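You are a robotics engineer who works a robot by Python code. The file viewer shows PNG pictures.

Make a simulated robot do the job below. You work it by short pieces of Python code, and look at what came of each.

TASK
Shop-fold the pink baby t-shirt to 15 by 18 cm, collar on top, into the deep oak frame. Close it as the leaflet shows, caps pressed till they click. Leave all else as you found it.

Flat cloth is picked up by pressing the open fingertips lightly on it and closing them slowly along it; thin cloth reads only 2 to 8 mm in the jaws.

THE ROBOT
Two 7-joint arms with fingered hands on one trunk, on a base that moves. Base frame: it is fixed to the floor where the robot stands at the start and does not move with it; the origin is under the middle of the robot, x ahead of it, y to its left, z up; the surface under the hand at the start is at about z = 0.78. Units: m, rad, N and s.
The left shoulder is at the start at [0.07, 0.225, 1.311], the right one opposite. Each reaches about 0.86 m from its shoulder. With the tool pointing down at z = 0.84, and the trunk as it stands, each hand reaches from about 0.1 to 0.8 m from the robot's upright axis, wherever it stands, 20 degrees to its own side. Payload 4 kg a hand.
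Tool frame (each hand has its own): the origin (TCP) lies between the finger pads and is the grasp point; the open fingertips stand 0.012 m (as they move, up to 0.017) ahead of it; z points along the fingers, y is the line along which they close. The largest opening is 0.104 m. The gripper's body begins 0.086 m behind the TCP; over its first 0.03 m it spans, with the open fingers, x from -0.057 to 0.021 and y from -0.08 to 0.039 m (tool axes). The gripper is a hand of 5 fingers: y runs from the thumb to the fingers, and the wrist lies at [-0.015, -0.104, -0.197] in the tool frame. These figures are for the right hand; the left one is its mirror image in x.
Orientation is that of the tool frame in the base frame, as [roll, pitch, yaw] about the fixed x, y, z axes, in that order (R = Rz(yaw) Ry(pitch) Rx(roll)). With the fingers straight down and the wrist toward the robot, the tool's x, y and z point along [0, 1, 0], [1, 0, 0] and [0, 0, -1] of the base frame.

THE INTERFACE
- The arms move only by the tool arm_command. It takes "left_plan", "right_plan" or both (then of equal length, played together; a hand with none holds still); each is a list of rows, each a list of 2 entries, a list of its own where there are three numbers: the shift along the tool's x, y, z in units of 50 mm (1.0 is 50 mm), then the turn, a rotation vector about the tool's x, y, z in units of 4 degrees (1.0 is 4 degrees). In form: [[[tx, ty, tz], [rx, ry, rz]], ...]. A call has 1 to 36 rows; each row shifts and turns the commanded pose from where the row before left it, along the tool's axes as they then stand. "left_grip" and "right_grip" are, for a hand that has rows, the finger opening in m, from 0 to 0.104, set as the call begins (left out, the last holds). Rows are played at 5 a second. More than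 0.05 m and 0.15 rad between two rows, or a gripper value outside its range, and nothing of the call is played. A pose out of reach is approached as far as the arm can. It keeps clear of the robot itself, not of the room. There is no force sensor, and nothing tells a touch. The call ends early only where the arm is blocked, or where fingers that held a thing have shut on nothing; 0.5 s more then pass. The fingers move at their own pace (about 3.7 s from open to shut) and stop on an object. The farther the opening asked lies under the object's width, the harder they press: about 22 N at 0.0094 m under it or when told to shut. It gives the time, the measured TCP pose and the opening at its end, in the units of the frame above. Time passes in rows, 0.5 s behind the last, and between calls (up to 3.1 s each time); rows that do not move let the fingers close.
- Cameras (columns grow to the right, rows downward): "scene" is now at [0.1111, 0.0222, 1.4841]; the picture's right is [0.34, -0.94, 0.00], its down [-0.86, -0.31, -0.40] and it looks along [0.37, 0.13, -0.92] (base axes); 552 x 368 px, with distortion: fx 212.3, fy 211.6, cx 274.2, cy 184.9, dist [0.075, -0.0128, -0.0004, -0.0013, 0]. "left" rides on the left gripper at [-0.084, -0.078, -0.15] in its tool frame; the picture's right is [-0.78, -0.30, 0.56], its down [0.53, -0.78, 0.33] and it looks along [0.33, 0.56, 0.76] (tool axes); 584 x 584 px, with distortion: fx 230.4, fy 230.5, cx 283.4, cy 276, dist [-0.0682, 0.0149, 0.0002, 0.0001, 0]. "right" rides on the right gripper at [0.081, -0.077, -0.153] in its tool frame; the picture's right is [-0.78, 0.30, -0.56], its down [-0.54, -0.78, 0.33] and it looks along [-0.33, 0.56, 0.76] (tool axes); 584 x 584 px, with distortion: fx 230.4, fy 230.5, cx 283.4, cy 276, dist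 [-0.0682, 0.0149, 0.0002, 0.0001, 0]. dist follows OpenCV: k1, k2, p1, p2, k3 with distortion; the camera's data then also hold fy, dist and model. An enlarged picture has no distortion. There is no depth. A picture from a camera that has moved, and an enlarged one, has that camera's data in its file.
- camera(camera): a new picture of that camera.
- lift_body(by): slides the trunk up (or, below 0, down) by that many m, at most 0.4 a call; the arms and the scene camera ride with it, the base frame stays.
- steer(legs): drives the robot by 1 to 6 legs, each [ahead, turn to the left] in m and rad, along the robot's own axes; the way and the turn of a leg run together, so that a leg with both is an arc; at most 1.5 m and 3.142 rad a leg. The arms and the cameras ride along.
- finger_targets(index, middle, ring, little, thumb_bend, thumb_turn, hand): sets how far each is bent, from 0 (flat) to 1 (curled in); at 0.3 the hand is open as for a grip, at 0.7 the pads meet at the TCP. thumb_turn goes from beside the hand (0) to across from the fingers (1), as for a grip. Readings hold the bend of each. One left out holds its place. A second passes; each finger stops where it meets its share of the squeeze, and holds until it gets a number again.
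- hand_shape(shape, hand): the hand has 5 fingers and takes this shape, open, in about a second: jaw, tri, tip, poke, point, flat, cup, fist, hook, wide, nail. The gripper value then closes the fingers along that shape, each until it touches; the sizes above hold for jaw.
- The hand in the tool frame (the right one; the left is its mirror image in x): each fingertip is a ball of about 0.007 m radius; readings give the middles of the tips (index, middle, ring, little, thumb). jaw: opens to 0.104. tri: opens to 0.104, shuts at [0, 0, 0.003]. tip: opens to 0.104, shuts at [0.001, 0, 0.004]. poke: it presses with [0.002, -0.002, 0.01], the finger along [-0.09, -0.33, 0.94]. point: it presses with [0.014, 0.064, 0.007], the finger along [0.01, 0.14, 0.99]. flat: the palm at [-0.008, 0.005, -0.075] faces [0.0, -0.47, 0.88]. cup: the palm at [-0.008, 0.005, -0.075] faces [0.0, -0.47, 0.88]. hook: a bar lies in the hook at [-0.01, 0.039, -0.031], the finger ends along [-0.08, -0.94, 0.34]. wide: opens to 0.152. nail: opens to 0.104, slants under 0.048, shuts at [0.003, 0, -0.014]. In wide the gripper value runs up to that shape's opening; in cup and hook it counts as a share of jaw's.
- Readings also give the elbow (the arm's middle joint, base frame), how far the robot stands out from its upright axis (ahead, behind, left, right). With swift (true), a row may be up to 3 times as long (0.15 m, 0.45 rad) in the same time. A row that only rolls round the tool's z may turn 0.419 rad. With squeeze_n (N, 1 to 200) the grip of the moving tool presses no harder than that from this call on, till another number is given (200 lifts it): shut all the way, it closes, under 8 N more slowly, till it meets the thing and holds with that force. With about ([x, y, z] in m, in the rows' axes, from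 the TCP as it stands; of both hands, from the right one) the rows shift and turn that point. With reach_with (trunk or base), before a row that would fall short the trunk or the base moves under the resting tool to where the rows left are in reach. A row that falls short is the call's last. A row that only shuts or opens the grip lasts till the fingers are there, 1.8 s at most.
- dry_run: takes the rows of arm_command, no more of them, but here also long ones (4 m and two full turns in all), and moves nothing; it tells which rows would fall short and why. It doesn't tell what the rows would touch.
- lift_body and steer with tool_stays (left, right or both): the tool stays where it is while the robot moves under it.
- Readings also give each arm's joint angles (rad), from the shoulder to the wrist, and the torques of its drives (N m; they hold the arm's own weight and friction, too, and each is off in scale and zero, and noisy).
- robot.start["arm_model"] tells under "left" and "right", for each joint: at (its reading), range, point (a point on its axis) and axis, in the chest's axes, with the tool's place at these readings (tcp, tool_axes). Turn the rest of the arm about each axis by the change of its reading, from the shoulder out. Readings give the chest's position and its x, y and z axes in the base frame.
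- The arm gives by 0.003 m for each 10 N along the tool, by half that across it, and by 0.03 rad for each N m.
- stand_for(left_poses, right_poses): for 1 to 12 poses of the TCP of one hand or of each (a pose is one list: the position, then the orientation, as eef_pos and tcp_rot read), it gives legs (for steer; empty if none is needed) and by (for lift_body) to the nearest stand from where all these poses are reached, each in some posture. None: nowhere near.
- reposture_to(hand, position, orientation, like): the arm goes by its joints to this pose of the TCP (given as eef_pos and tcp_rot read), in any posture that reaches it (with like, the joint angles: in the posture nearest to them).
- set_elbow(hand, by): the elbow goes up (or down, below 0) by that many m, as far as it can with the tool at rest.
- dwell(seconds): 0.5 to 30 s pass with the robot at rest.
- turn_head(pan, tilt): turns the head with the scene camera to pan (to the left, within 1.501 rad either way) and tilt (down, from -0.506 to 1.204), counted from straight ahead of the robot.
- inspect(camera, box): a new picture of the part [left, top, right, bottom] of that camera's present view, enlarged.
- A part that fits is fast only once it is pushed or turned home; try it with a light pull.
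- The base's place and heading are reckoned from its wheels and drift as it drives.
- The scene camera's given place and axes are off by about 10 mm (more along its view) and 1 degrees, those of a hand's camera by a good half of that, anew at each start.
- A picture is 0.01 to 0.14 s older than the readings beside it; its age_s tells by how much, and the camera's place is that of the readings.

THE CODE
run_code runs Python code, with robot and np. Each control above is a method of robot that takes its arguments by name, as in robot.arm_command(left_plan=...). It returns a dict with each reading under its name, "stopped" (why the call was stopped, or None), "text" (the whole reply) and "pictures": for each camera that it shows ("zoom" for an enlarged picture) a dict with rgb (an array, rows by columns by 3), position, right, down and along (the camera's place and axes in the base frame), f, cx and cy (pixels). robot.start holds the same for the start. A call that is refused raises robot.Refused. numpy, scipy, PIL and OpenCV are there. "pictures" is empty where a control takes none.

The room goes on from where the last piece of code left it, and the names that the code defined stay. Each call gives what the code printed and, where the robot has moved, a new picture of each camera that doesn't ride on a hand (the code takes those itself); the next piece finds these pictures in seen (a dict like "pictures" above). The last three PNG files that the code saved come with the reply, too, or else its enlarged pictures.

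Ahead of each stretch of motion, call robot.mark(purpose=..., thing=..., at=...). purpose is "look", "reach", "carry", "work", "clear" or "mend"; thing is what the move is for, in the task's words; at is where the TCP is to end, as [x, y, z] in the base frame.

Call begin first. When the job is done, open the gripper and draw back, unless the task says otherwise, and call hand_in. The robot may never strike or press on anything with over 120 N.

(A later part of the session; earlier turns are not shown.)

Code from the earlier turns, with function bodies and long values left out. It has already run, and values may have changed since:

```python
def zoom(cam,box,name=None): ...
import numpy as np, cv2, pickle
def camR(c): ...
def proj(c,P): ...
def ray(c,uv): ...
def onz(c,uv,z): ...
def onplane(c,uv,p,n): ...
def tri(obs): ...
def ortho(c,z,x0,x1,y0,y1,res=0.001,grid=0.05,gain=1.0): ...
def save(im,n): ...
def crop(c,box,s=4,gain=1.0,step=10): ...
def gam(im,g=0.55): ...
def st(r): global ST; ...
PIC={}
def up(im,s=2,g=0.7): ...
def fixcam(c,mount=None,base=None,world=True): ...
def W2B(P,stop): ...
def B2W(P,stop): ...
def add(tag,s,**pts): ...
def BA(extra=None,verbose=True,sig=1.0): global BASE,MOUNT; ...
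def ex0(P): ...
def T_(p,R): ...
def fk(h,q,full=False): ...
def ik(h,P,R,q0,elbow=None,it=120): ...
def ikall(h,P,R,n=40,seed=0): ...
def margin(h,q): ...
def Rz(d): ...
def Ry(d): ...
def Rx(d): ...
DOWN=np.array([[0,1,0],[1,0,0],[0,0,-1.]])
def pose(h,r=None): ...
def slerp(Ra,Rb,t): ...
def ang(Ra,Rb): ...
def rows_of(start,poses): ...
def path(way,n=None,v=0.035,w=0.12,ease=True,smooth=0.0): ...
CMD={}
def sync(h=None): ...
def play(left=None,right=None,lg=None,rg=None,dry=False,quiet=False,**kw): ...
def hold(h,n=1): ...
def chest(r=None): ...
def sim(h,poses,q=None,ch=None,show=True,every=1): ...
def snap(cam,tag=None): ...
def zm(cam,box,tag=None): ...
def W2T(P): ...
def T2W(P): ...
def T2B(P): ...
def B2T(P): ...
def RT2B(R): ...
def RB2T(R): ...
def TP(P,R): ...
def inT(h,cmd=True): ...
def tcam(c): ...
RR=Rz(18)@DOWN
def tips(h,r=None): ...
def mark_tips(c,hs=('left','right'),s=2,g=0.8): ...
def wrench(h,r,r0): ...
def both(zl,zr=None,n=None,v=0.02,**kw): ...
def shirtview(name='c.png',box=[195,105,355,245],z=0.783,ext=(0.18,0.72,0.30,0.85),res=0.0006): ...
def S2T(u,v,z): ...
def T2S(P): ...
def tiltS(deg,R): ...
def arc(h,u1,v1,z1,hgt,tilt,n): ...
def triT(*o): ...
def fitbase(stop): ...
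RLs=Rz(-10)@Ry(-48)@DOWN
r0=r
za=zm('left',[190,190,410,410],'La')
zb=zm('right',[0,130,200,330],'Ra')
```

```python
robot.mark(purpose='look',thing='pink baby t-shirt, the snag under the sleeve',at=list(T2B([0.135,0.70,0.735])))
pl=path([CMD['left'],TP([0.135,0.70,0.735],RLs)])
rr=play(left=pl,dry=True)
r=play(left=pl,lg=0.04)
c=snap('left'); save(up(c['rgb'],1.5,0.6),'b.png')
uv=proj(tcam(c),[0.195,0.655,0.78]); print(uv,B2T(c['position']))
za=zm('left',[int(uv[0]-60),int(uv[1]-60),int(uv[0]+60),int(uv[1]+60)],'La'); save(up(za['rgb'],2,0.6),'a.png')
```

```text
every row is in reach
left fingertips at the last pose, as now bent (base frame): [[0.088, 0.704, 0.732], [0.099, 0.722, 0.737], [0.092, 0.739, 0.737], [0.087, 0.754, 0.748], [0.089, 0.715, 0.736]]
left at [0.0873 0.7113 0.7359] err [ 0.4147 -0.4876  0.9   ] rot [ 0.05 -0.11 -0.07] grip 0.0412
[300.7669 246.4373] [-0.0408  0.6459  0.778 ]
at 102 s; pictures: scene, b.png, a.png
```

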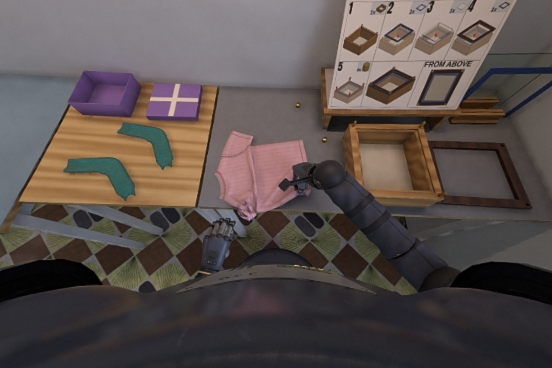

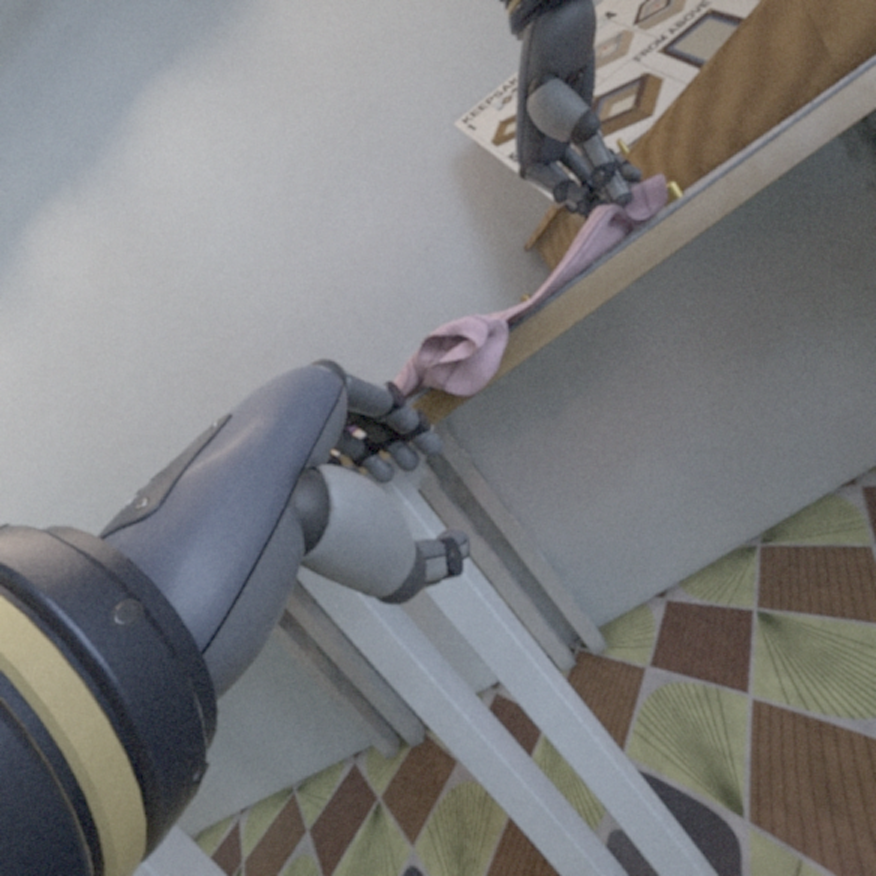

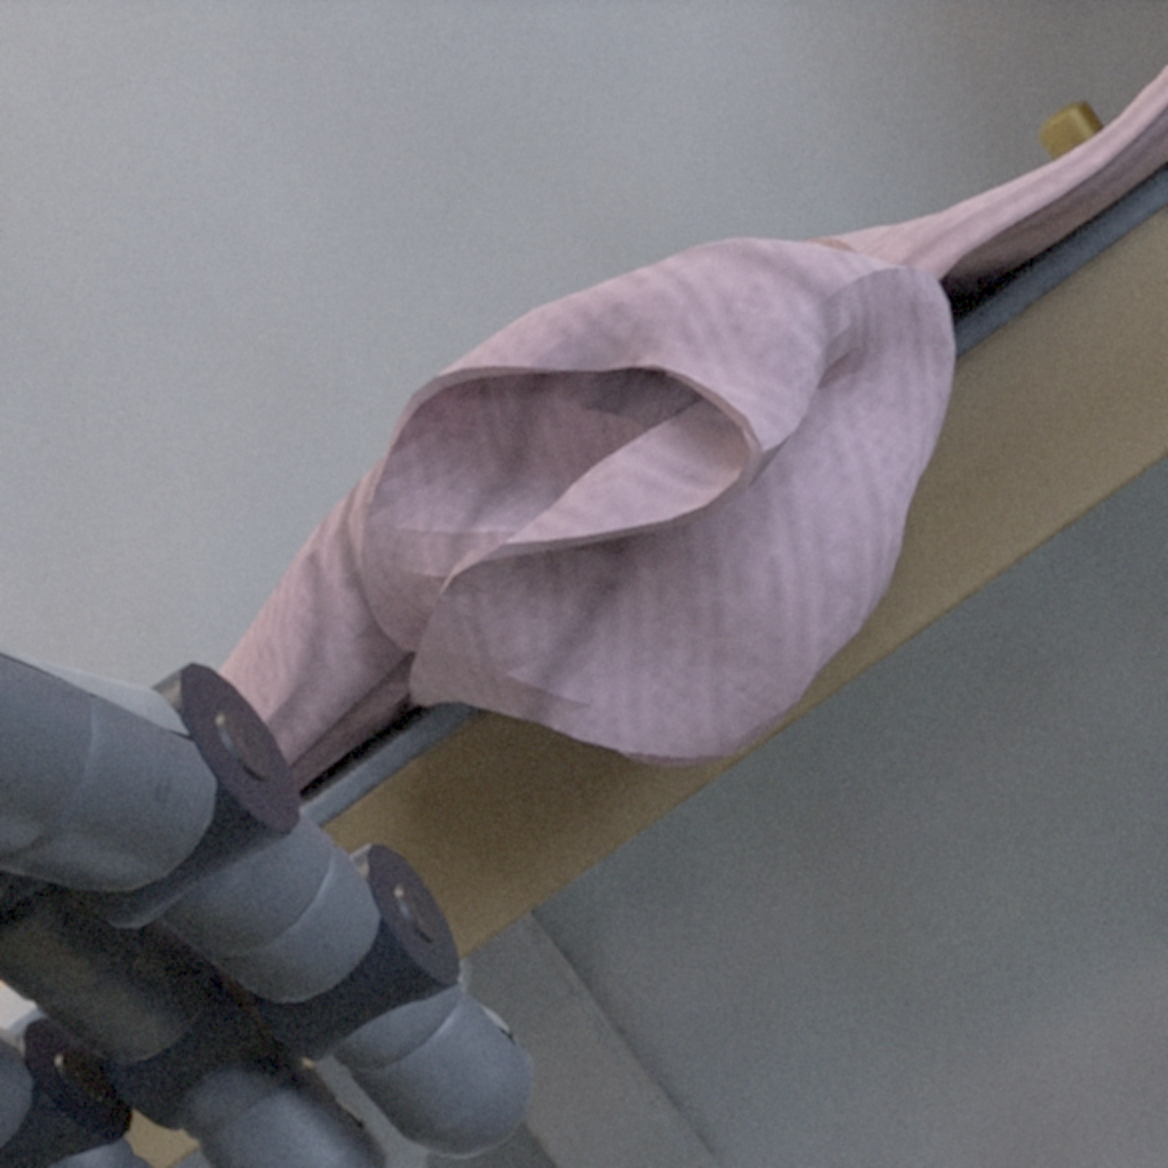

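```python
c=tcam('La')
for n,uv in dict(rimend=(413,690),low=(755,455),bottom=(690,765),top=(740,240),rimL=(370,540),edgeTop=(340,785),edgeLam=(350,815)).items():
    print(n,[onplane(c,np.array(uv)/2,[X,0,0],[1,0,0]) for X in (0.17,0.185,0.197)])
zc=zm('scene',[225,190,270,225],'Sa'); save(up(zc['rgb'],2,0.7),'c.png')
```

```text
rimend [array([0.17  , 0.6727, 0.7834]), array([0.185 , 0.6744, 0.7831]), array([0.197 , 0.6758, 0.7828])]
low [array([0.17  , 0.6349, 0.782 ]), array([0.185 , 0.6338, 0.7816]), array([0.197 , 0.6329, 0.7812])]
bottom [array([0.17  , 0.6561, 0.7624]), array([0.185 , 0.6565, 0.7606]), array([0.197 , 0.6569, 0.7591])]
top [array([0.17  , 0.625 , 0.7982]), array([0.185 , 0.6232, 0.799 ]), array([0.197 , 0.6217, 0.7996])]
rimL [array([0.17  , 0.6676, 0.7969]), array([0.185 , 0.6689, 0.7975]), array([0.197 , 0.67  , 0.7981])]
edgeTop [array([0.17  , 0.6837, 0.7803]), array([0.185 , 0.6861, 0.7798]), array([0.197 , 0.6881, 0.7793])]
edgeLam [array([0.17  , 0.6846, 0.7775]), array([0.185 , 0.6872, 0.7767]), array([0.197 , 0.6892, 0.7761])]
at 102 s; pictures: c.png
```

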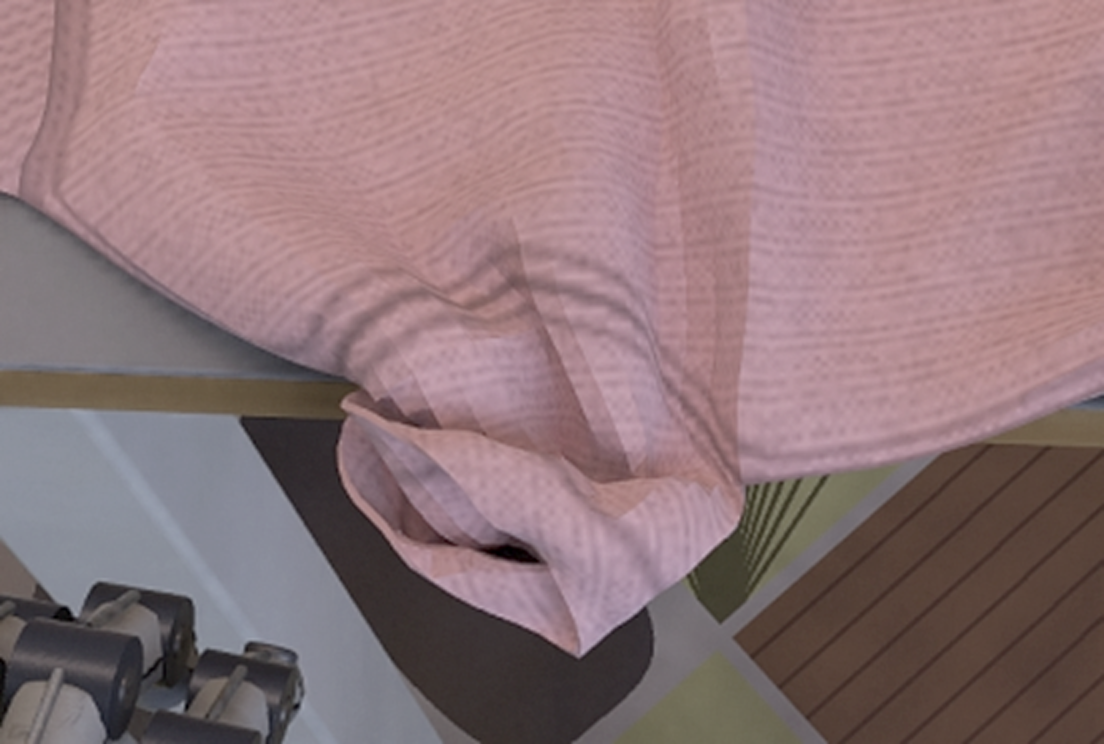

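```python
RLh=Rz(-10)@Ry(-72)@DOWN
robot.mark(purpose='mend',thing='pink baby t-shirt, bite the cuff at the table edge',at=list(T2B([0.184,0.663,0.784])))
pl=path([CMD['left'],TP([0.135,0.665,0.784],RLh),TP([0.183,0.663,0.784],RLh)],smooth=0.012,v=0.02)
rr=play(left=pl,dry=True)
if 'every row' in rr['text']:
    r=play(left=pl,lg=0.056)
    za=zm('left',[210,230,390,410],'La'); save(up(za['rgb'],1.5,0.7),'a.png')
    zb=zm('right',[0,130,200,330],'Ra'); save(up(zb['rgb'],1.5,0.7),'b.png')
```

```text
every row is in reach
left fingertips at the last pose, as now bent (base frame): [[0.15, 0.671, 0.809], [0.152, 0.688, 0.81], [0.149, 0.705, 0.81], [0.14, 0.721, 0.817], [0.133, 0.679, 0.757]]
left at [0.1391 0.6784 0.7844] err [ 1.3135 -0.4928  0.4   ] rot [ 0.08  0.23 -0.07] grip 0.0544
at 104 s; pictures: scene, a.png, b.png
```

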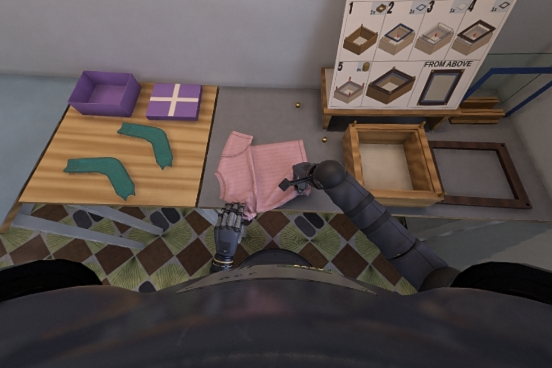

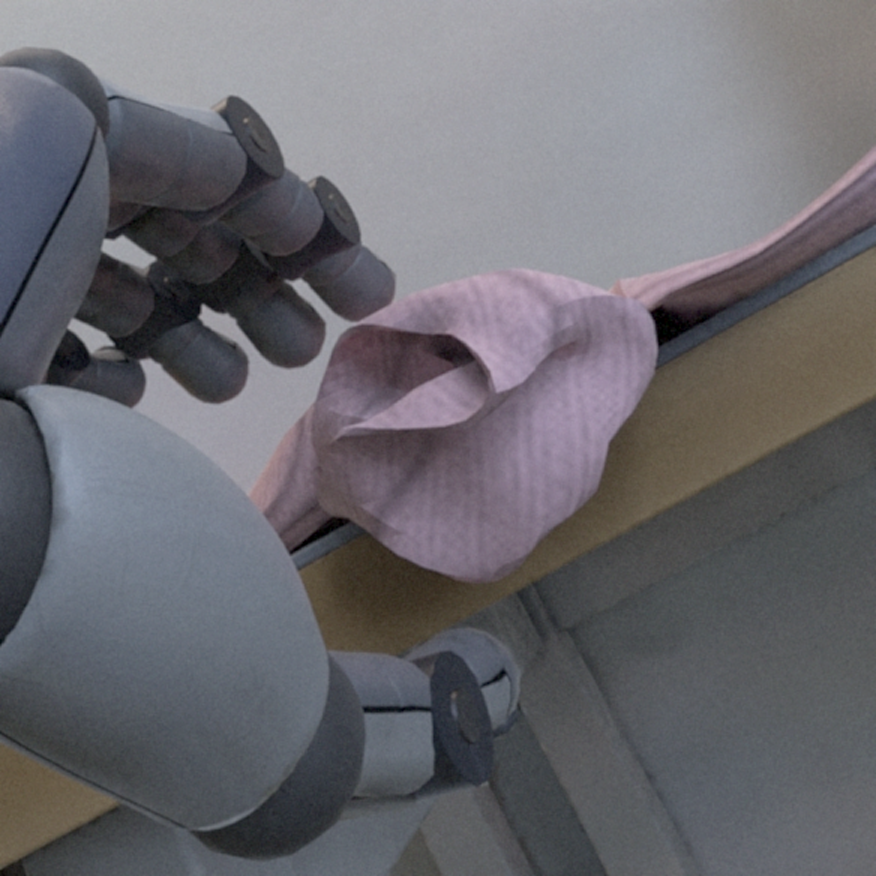

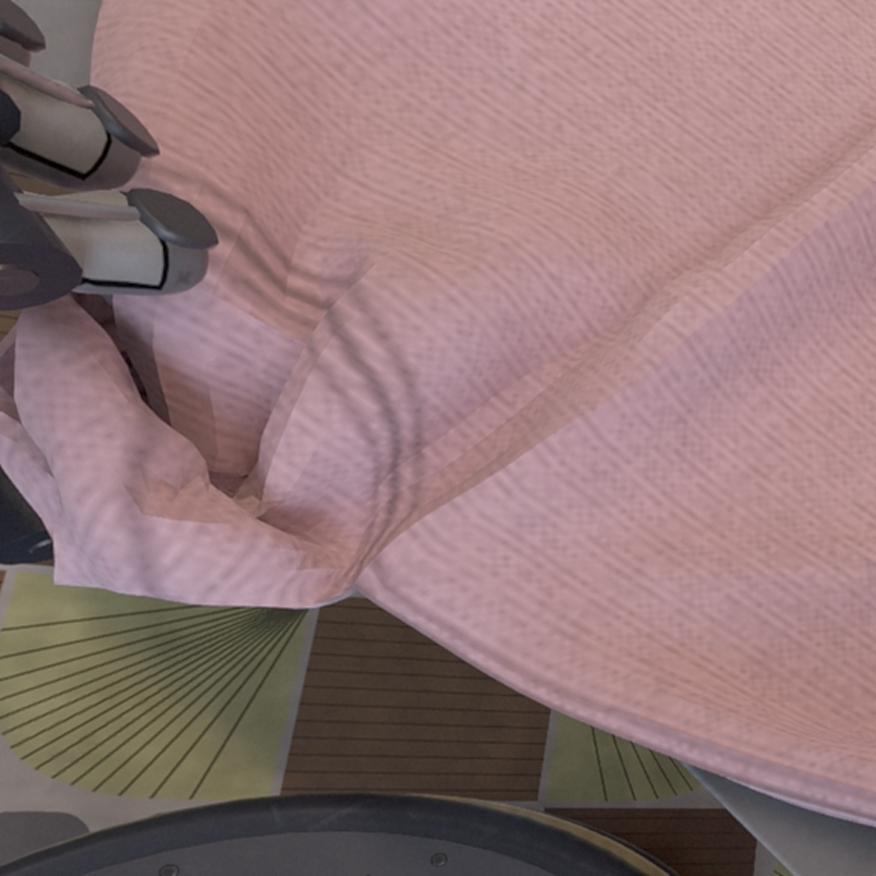

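```python
r=play(left=path([CMD['left'],TP([0.185,0.657,0.782],RLh)],n=2)+[TP([0.185,0.657,0.782],RLh)]*10,lg=0.0); print(r['left_fingertips'])
za=zm('left',[210,230,390,410],'La'); save(up(za['rgb'],1.5,0.7),'a.png')
zb=zm('right',[0,130,200,330],'Ra'); save(up(zb['rgb'],1.5,0.7),'b.png')
```

```text
left at [0.14   0.6718 0.7848] err [-0.2769 -1.2792  2.8   ] rot [ 0.04 -0.17 -0.07] grip 0.0
[[-0.0076, 0.0042, 0.0049], [0.012, 0.0059, 0.0064], [0.028, -0.0001, -0.0001], [0.0436, 0.002, -0.0119], [-0.0004, -0.0121, 0.004]]
at 107 s; pictures: scene, a.png, b.png
```

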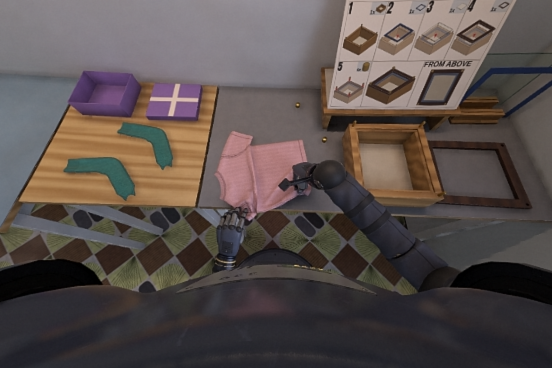

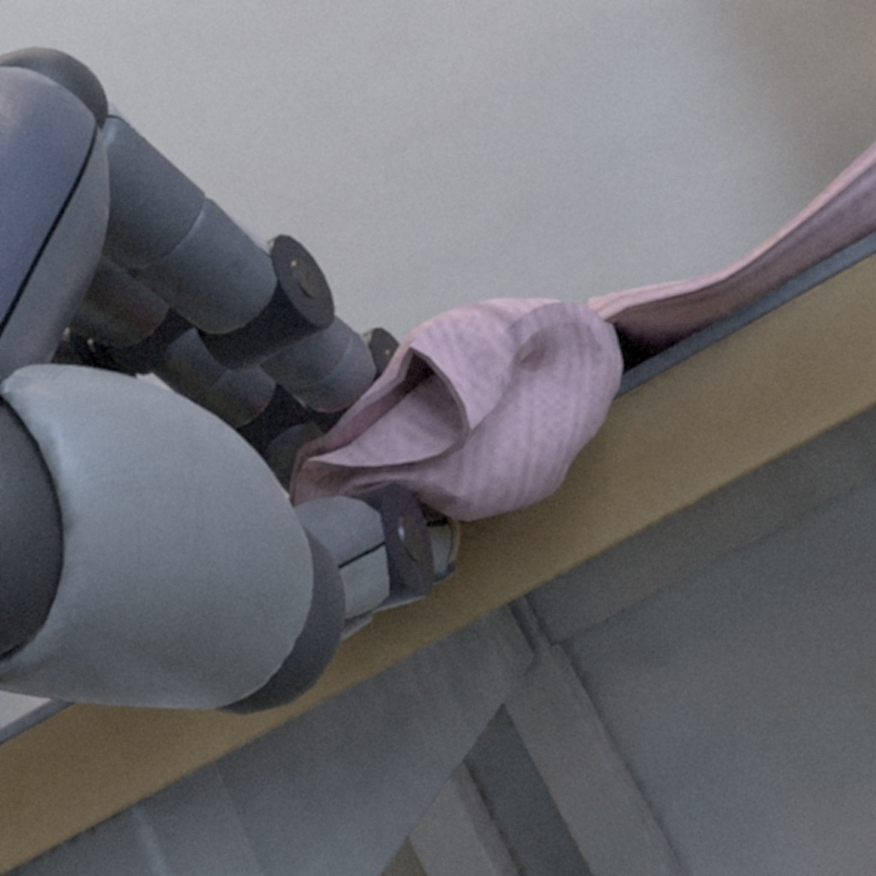

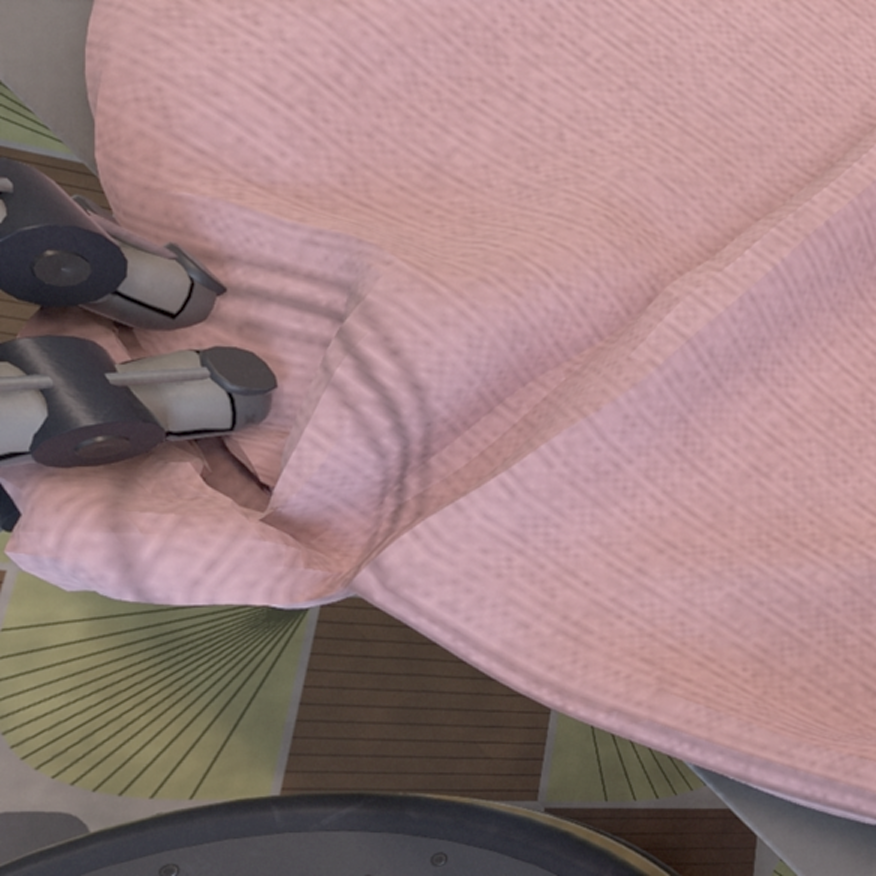

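```python
def RLt_(t): return Rz(-10)@Ry(t)@DOWN
for X,t in ((0.174,-45),(0.164,-18),(0.152,-8),(0.14,-8)):
    r=play(left=path([CMD['left'],TP([X,0.658,0.787],RLt_(t))],ease=False,v=0.006,w=0.1),quiet=True)
    e=(B2T(pose('left')[0])-inT('left')[0])*1000; print(X,t,'give mm',e,r['left_fingertips'][0],r['left_fingertips'][1],r['left_fingertips'][4])
    if X<0.17 and (e[0]<1.5 or e[0]>13): break
za=zm('left',[190,190,410,410],'La'); save(up(za['rgb'],1.5,0.7),'a.png')
zb=zm('right',[0,130,200,330],'Ra'); save(up(zb['rgb'],1.5,0.7),'b.png')
c=shirtview(box=[195,110,355,250],ext=(0.07,0.61,0.30,0.85))
```

```text
0.174 -45 give mm [ 4.5223 -0.7415  3.1   ] [-0.0068, 0.0043, 0.0052] [0.0142, 0.0053, 0.0069] [0.0006, -0.0091, 0.0028]
0.164 -18 give mm [ 6.6246 -0.3857  1.8   ] [-0.0081, 0.0049, 0.0053] [0.0138, 0.0029, 0.0057] [0.0003, -0.0072, 0.003]
0.152 -8 give mm [ 8.1609 -0.7197  1.3   ] [-0.0086, 0.0061, 0.0054] [0.0141, 0.0036, 0.0071] [0.0016, -0.003, 0.0021]
0.14 -8 give mm [ 6.9483 -0.3234  0.5   ] [-0.0086, 0.0061, 0.0054] [0.0124, 0.0012, 0.005] [0.0043, -0.0016, -0.0005]
at 113 s; pictures: scene, a.png, b.png, c.png
```

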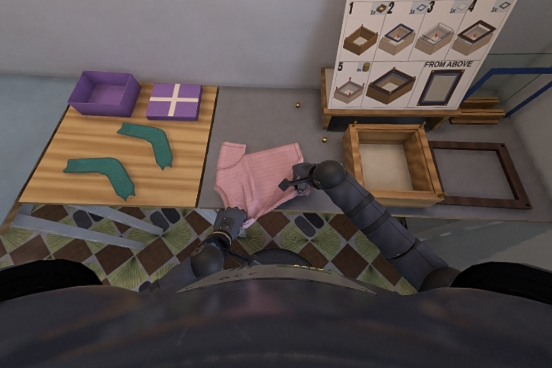

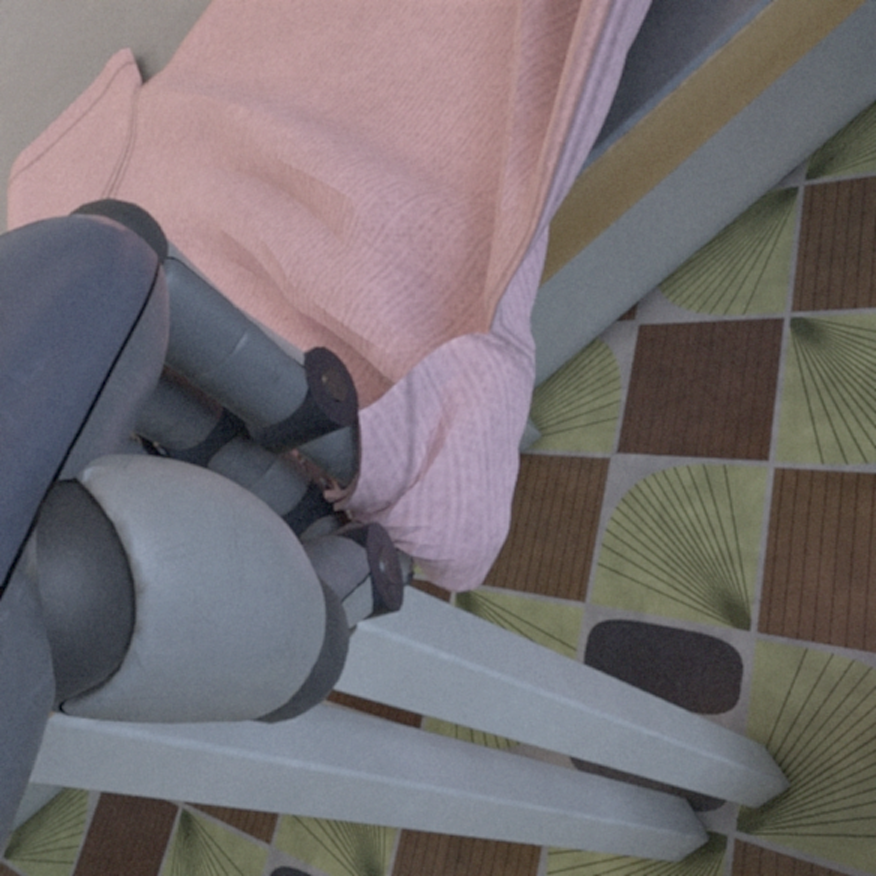

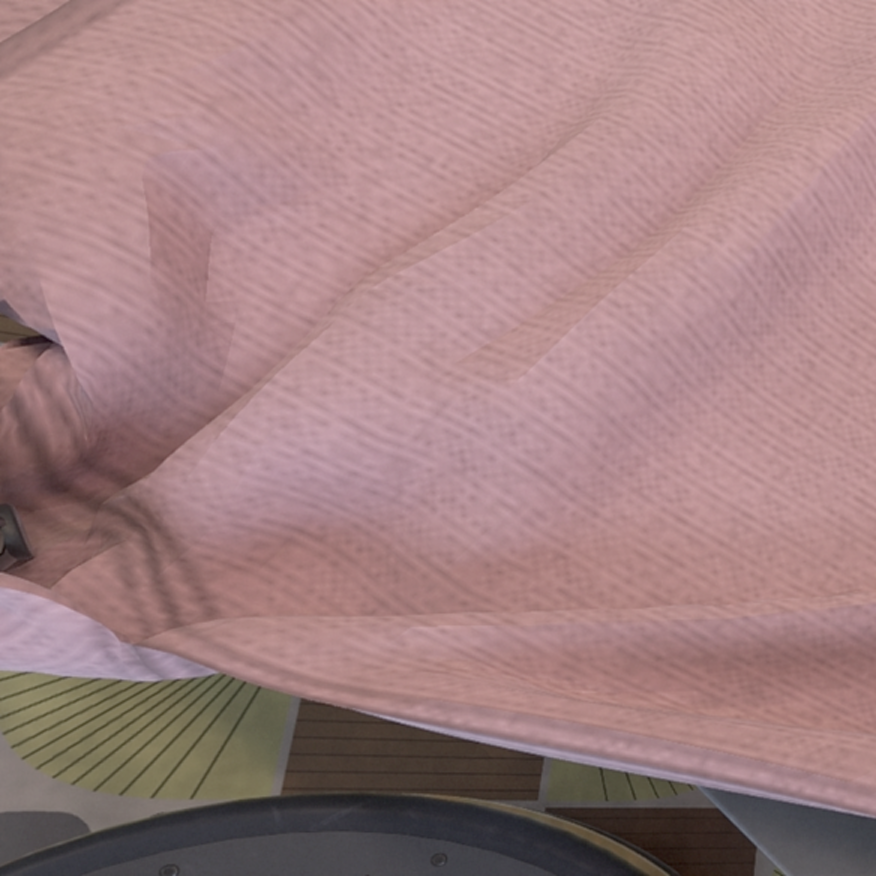

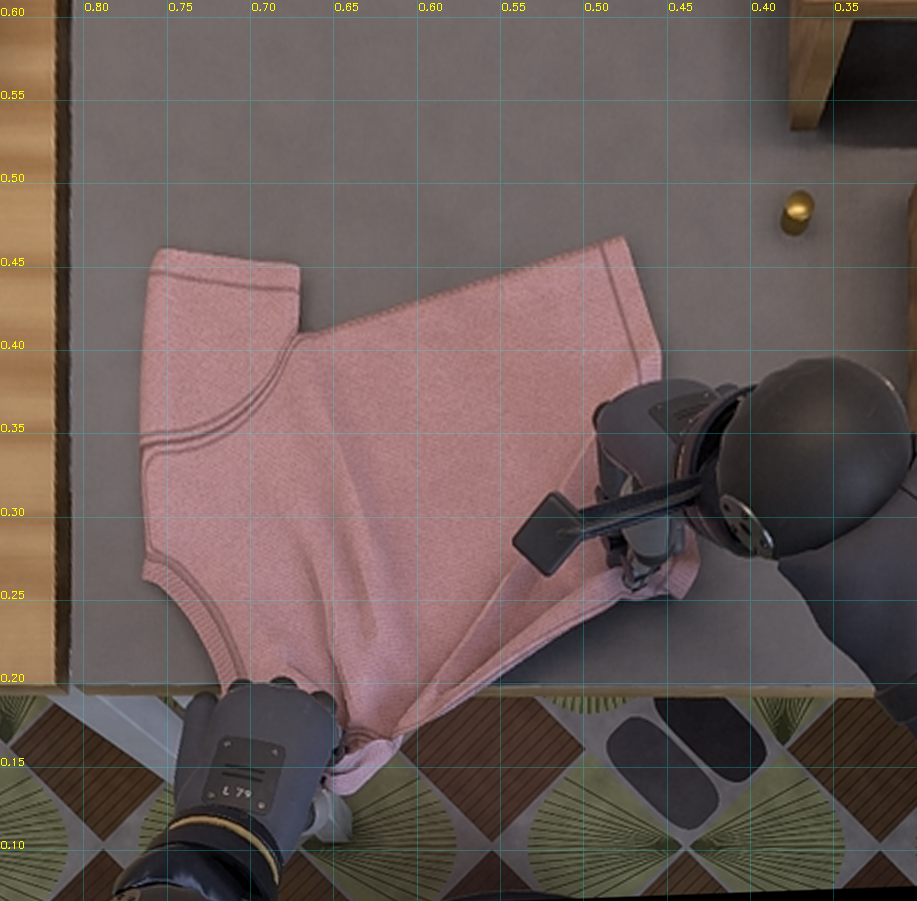

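```python
print((B2T(pose('right')[0])-inT('right')[0])*1000, ST['right_joint torques'], ST['right_fingertips'])
print(PIC['S5box']['st']['right_joint torques'],PIC['S5box']['st']['right_eef_pos'],ST['right_eef_pos'])
print(wrench('right',ST,PIC['S5box']['st']))
zc=zm('scene',[210,180,300,240],'Sa'); save(up(zc['rgb'],2,0.7),'c.png')
```

```text
[ 1.4035 -0.0164 -0.9   ] [6.22, 0.46, 2.35, 6.28, -0.14, 0.63, -0.01] [[0.0059, 0.0034, 0.0041], [-0.0116, 0.004, 0.0047], [-0.027, -0.0013, 0.001], [-0.0425, 0.0016, -0.012], [-0.0004, -0.011, 0.0044]]
[6.01, 0.7, 2.31, 6.39, -0.12, 0.65, 0.01] [0.2349, 0.499, 0.8099] [0.2363, 0.4991, 0.809]
[-0.3481 -0.2368  0.2354]
at 113 s; pictures: c.png
```

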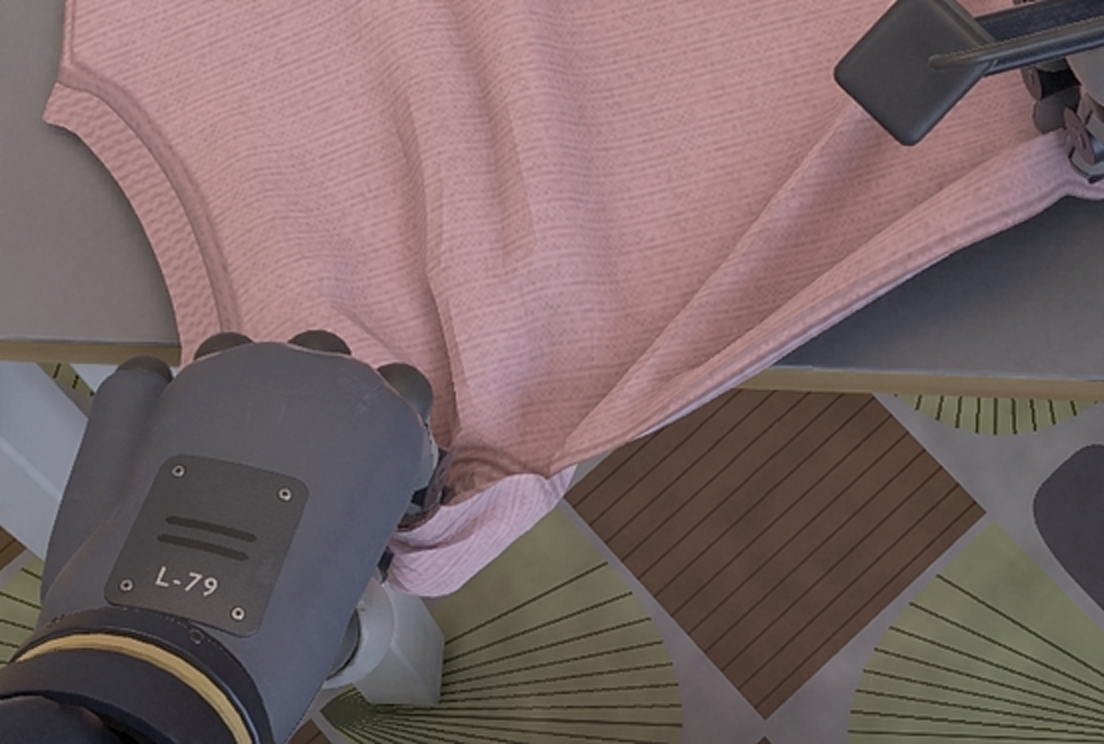

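```python
for X,t in ((0.134,15),(0.124,22),(0.114,22)):
    r=play(left=path([CMD['left'],TP([X,0.654,0.786],RLt_(t))],ease=False,v=0.006,w=0.1),quiet=True)
    e=(B2T(pose('left')[0])-inT('left')[0])*1000; print(X,t,'give mm',e,r['left_fingertips'][0],r['left_fingertips'][1],r['left_fingertips'][4],(B2T(pose('right')[0])-inT('right')[0])*1000)
    if (e[0]<2 or e[0]>13): break
za=zm('left',[190,190,410,410],'La'); save(up(za['rgb'],1.5,0.7),'a.png')
zb=zm('right',[0,130,200,330],'Ra'); save(up(zb['rgb'],1.5,0.7),'b.png')
zc=zm('scene',[200,160,310,250],'Sa'); save(up(zc['rgb'],2,0.7),'c.png')
```

```text
0.134 15 give mm [9.2948 0.7694 1.7   ] [-0.0086, 0.0061, 0.0054] [0.0145, 0.0016, 0.0048] [0.0049, -0.0001, -0.0005] [ 1.5031 -0.0247 -1.    ]
0.124 22 give mm [12.103   1.1668  2.    ] [-0.0087, 0.0074, 0.0045] [0.0141, 0.0043, 0.0067] [0.0043, 0.0022, -0.0011] [ 1.8104  0.0501 -1.1   ]
0.114 22 give mm [ 0.2375 -1.129   0.2   ] [-0.0086, 0.0062, 0.0047] [0.0141, 0.0043, 0.0067] [0.0053, 0.0019, 0.0002] [-0.0831  0.2076 -0.2   ]
at 118 s; pictures: scene, a.png, b.png, c.png
```

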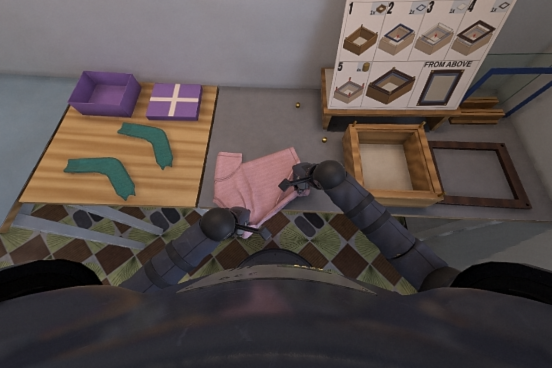

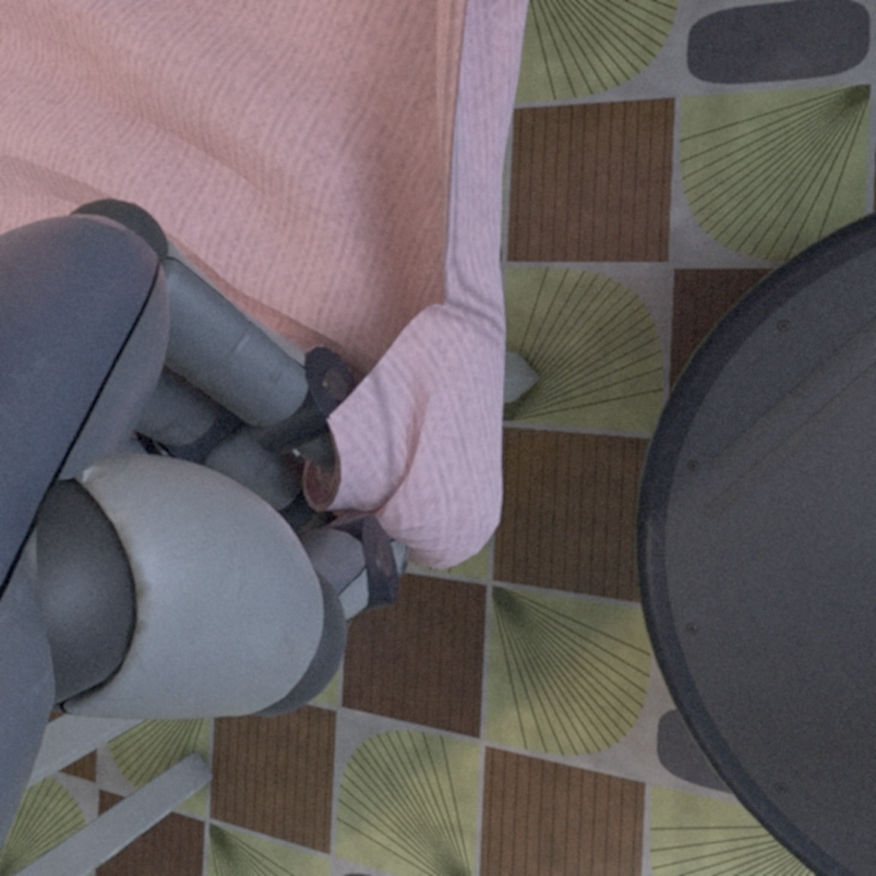

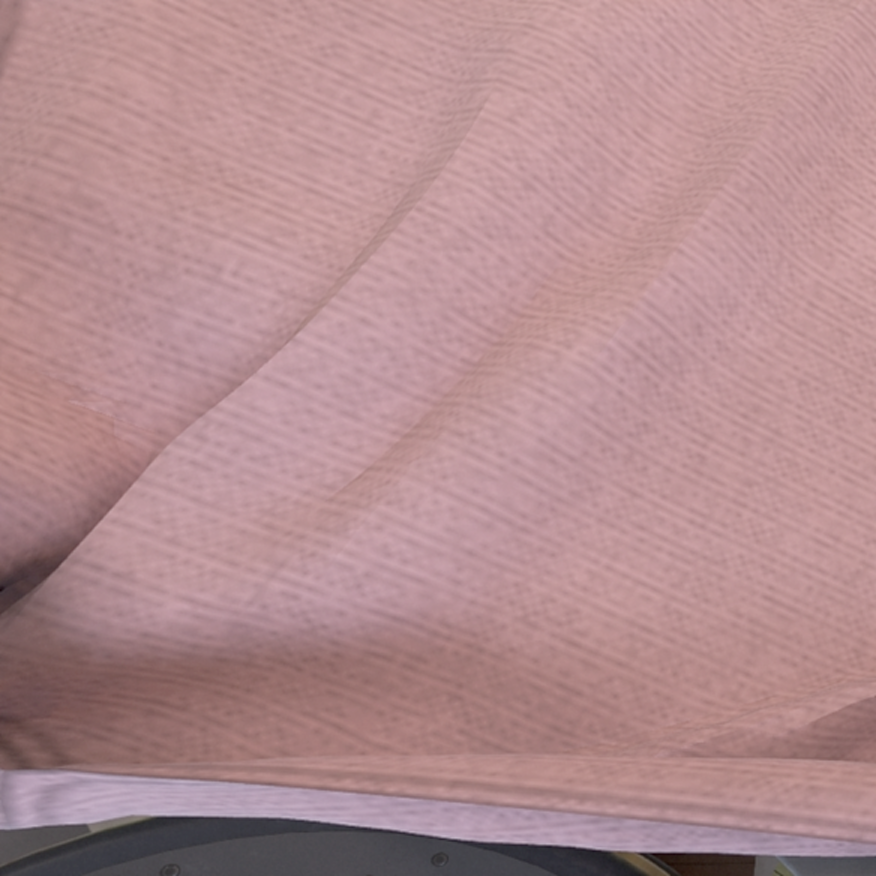

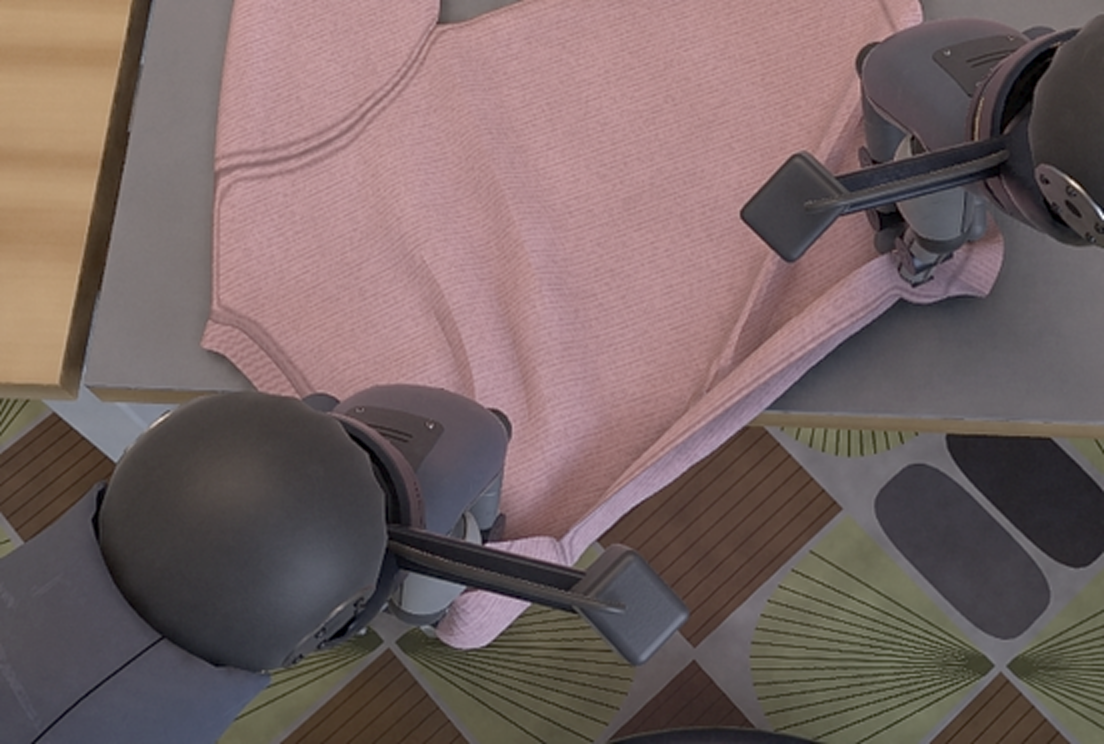

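```python
robot.mark(purpose='mend',thing='pink baby t-shirt, check that the sleeve tip is free',at=list(T2B([0.135,0.66,0.85])))
r=play(left=path([CMD['left'],TP([0.135,0.66,0.85],RLt_(-55))],v=0.012))
c=snap('left'); save(up(c['rgb'],1.5,0.6),'b.png')
za=zm('left',[220,240,420,440],'La'); save(up(za['rgb'],2,0.6),'a.png')
```

```text
left at [0.0901 0.6712 0.8501] err [-0.1002 -0.7252  0.1   ] rot [-0.11  0.09 -0.01] grip 0.0
at 122 s; pictures: scene, b.png, a.png
```

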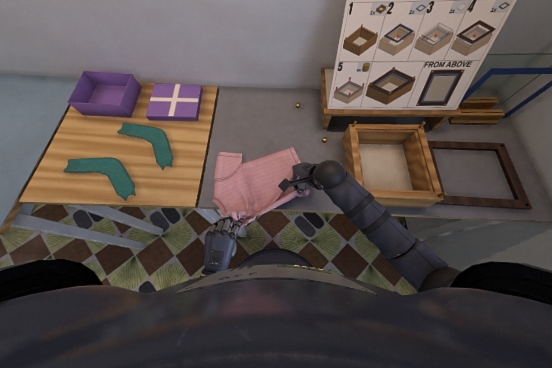

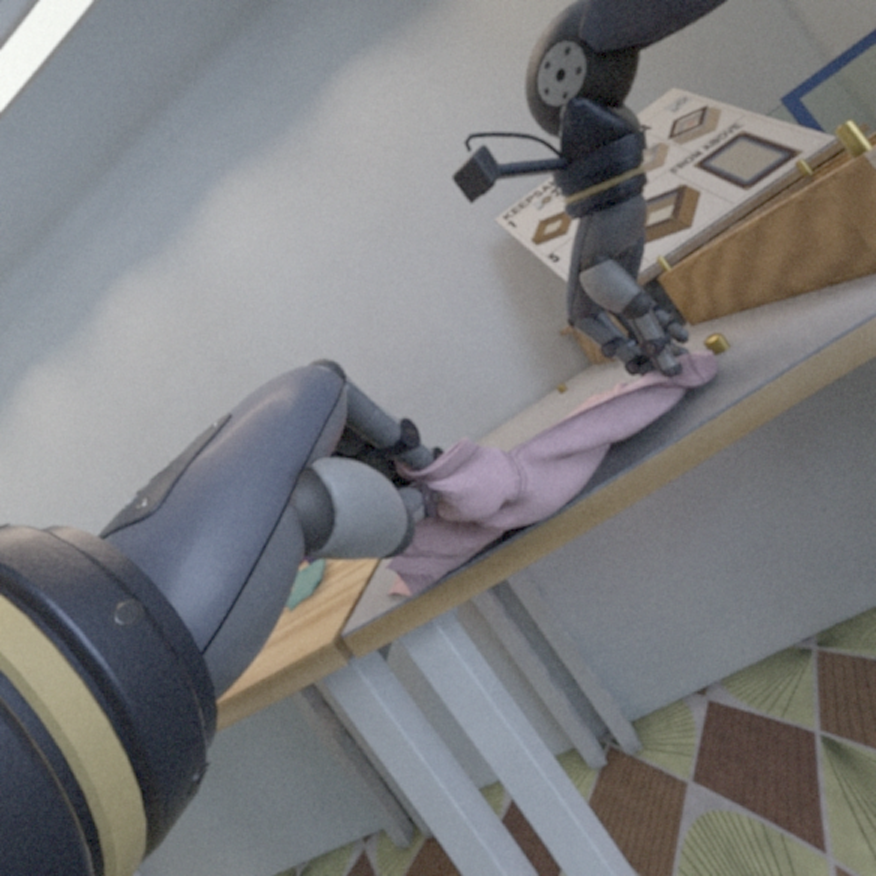

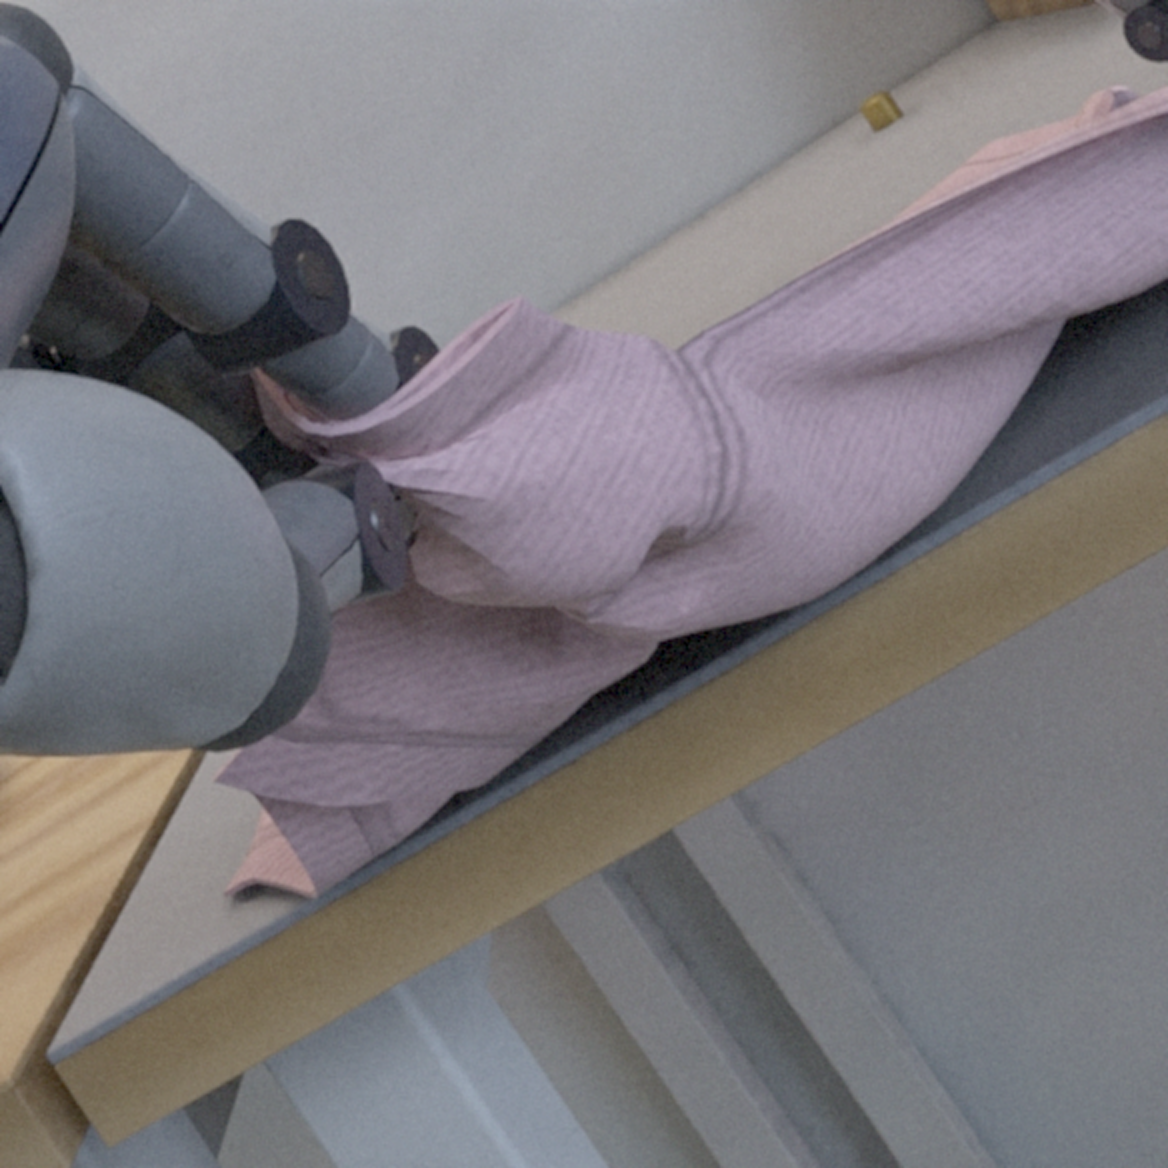

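```python
robot.mark(purpose='mend',thing='pink baby t-shirt, lay the near side back',at=list(T2B([0.128,0.675,0.785])))
r=play(left=path([CMD['left'],TP([0.128,0.672,0.785],RLt_(-40))],n=6),right=path([CMD['right'],TP([0.25,0.472,0.801],RR)],n=6))
r=play(left=hold('left',5),right=hold('right',5),lg=0.04,rg=0.03,quiet=True)
robot.mark(purpose='clear',thing='pink baby t-shirt',at=list(T2B([0.15,0.76,0.90])))
pl=path([CMD['left'],TP([0.085,0.69,0.80],RLt_(-40)),TP([0.12,0.76,0.90],RLt_(-20))],n=9,smooth=0.02)
pr=path([CMD['right'],TP([0.25,0.465,0.86],RR),TP([0.33,0.43,0.92],RR)],n=9,smooth=0.02)
r=play(left=pl,right=pr)
za=zm('left',[250,100,550,400],'La'); save(up(za['rgb'],1.5,0.6),'a.png')
c=shirtview(box=[195,110,355,250],ext=(0.07,0.61,0.30,0.85))
```

```text
left at [0.0825 0.6824 0.7858] err [ 0.2702 -0.9038  0.8   ] rot [0.01 0.09 0.22] grip 0.0
right at [0.2196 0.4943 0.8011] err [-0.7851  0.1975  0.1   ] rot [ 0.11  0.02 -0.05] grip 0.0
left at [0.0674 0.7689 0.9007] err [ 0.4356 -1.438   0.7   ] rot [-0.17  0.04 -0.13] grip 0.0402
right at [0.3048 0.459  0.9197] err [ 1.2094  0.1231 -0.3   ] rot [ 0.07  0.13 -0.05] grip 0.029
at 130 s; pictures: scene, a.png, c.png
```

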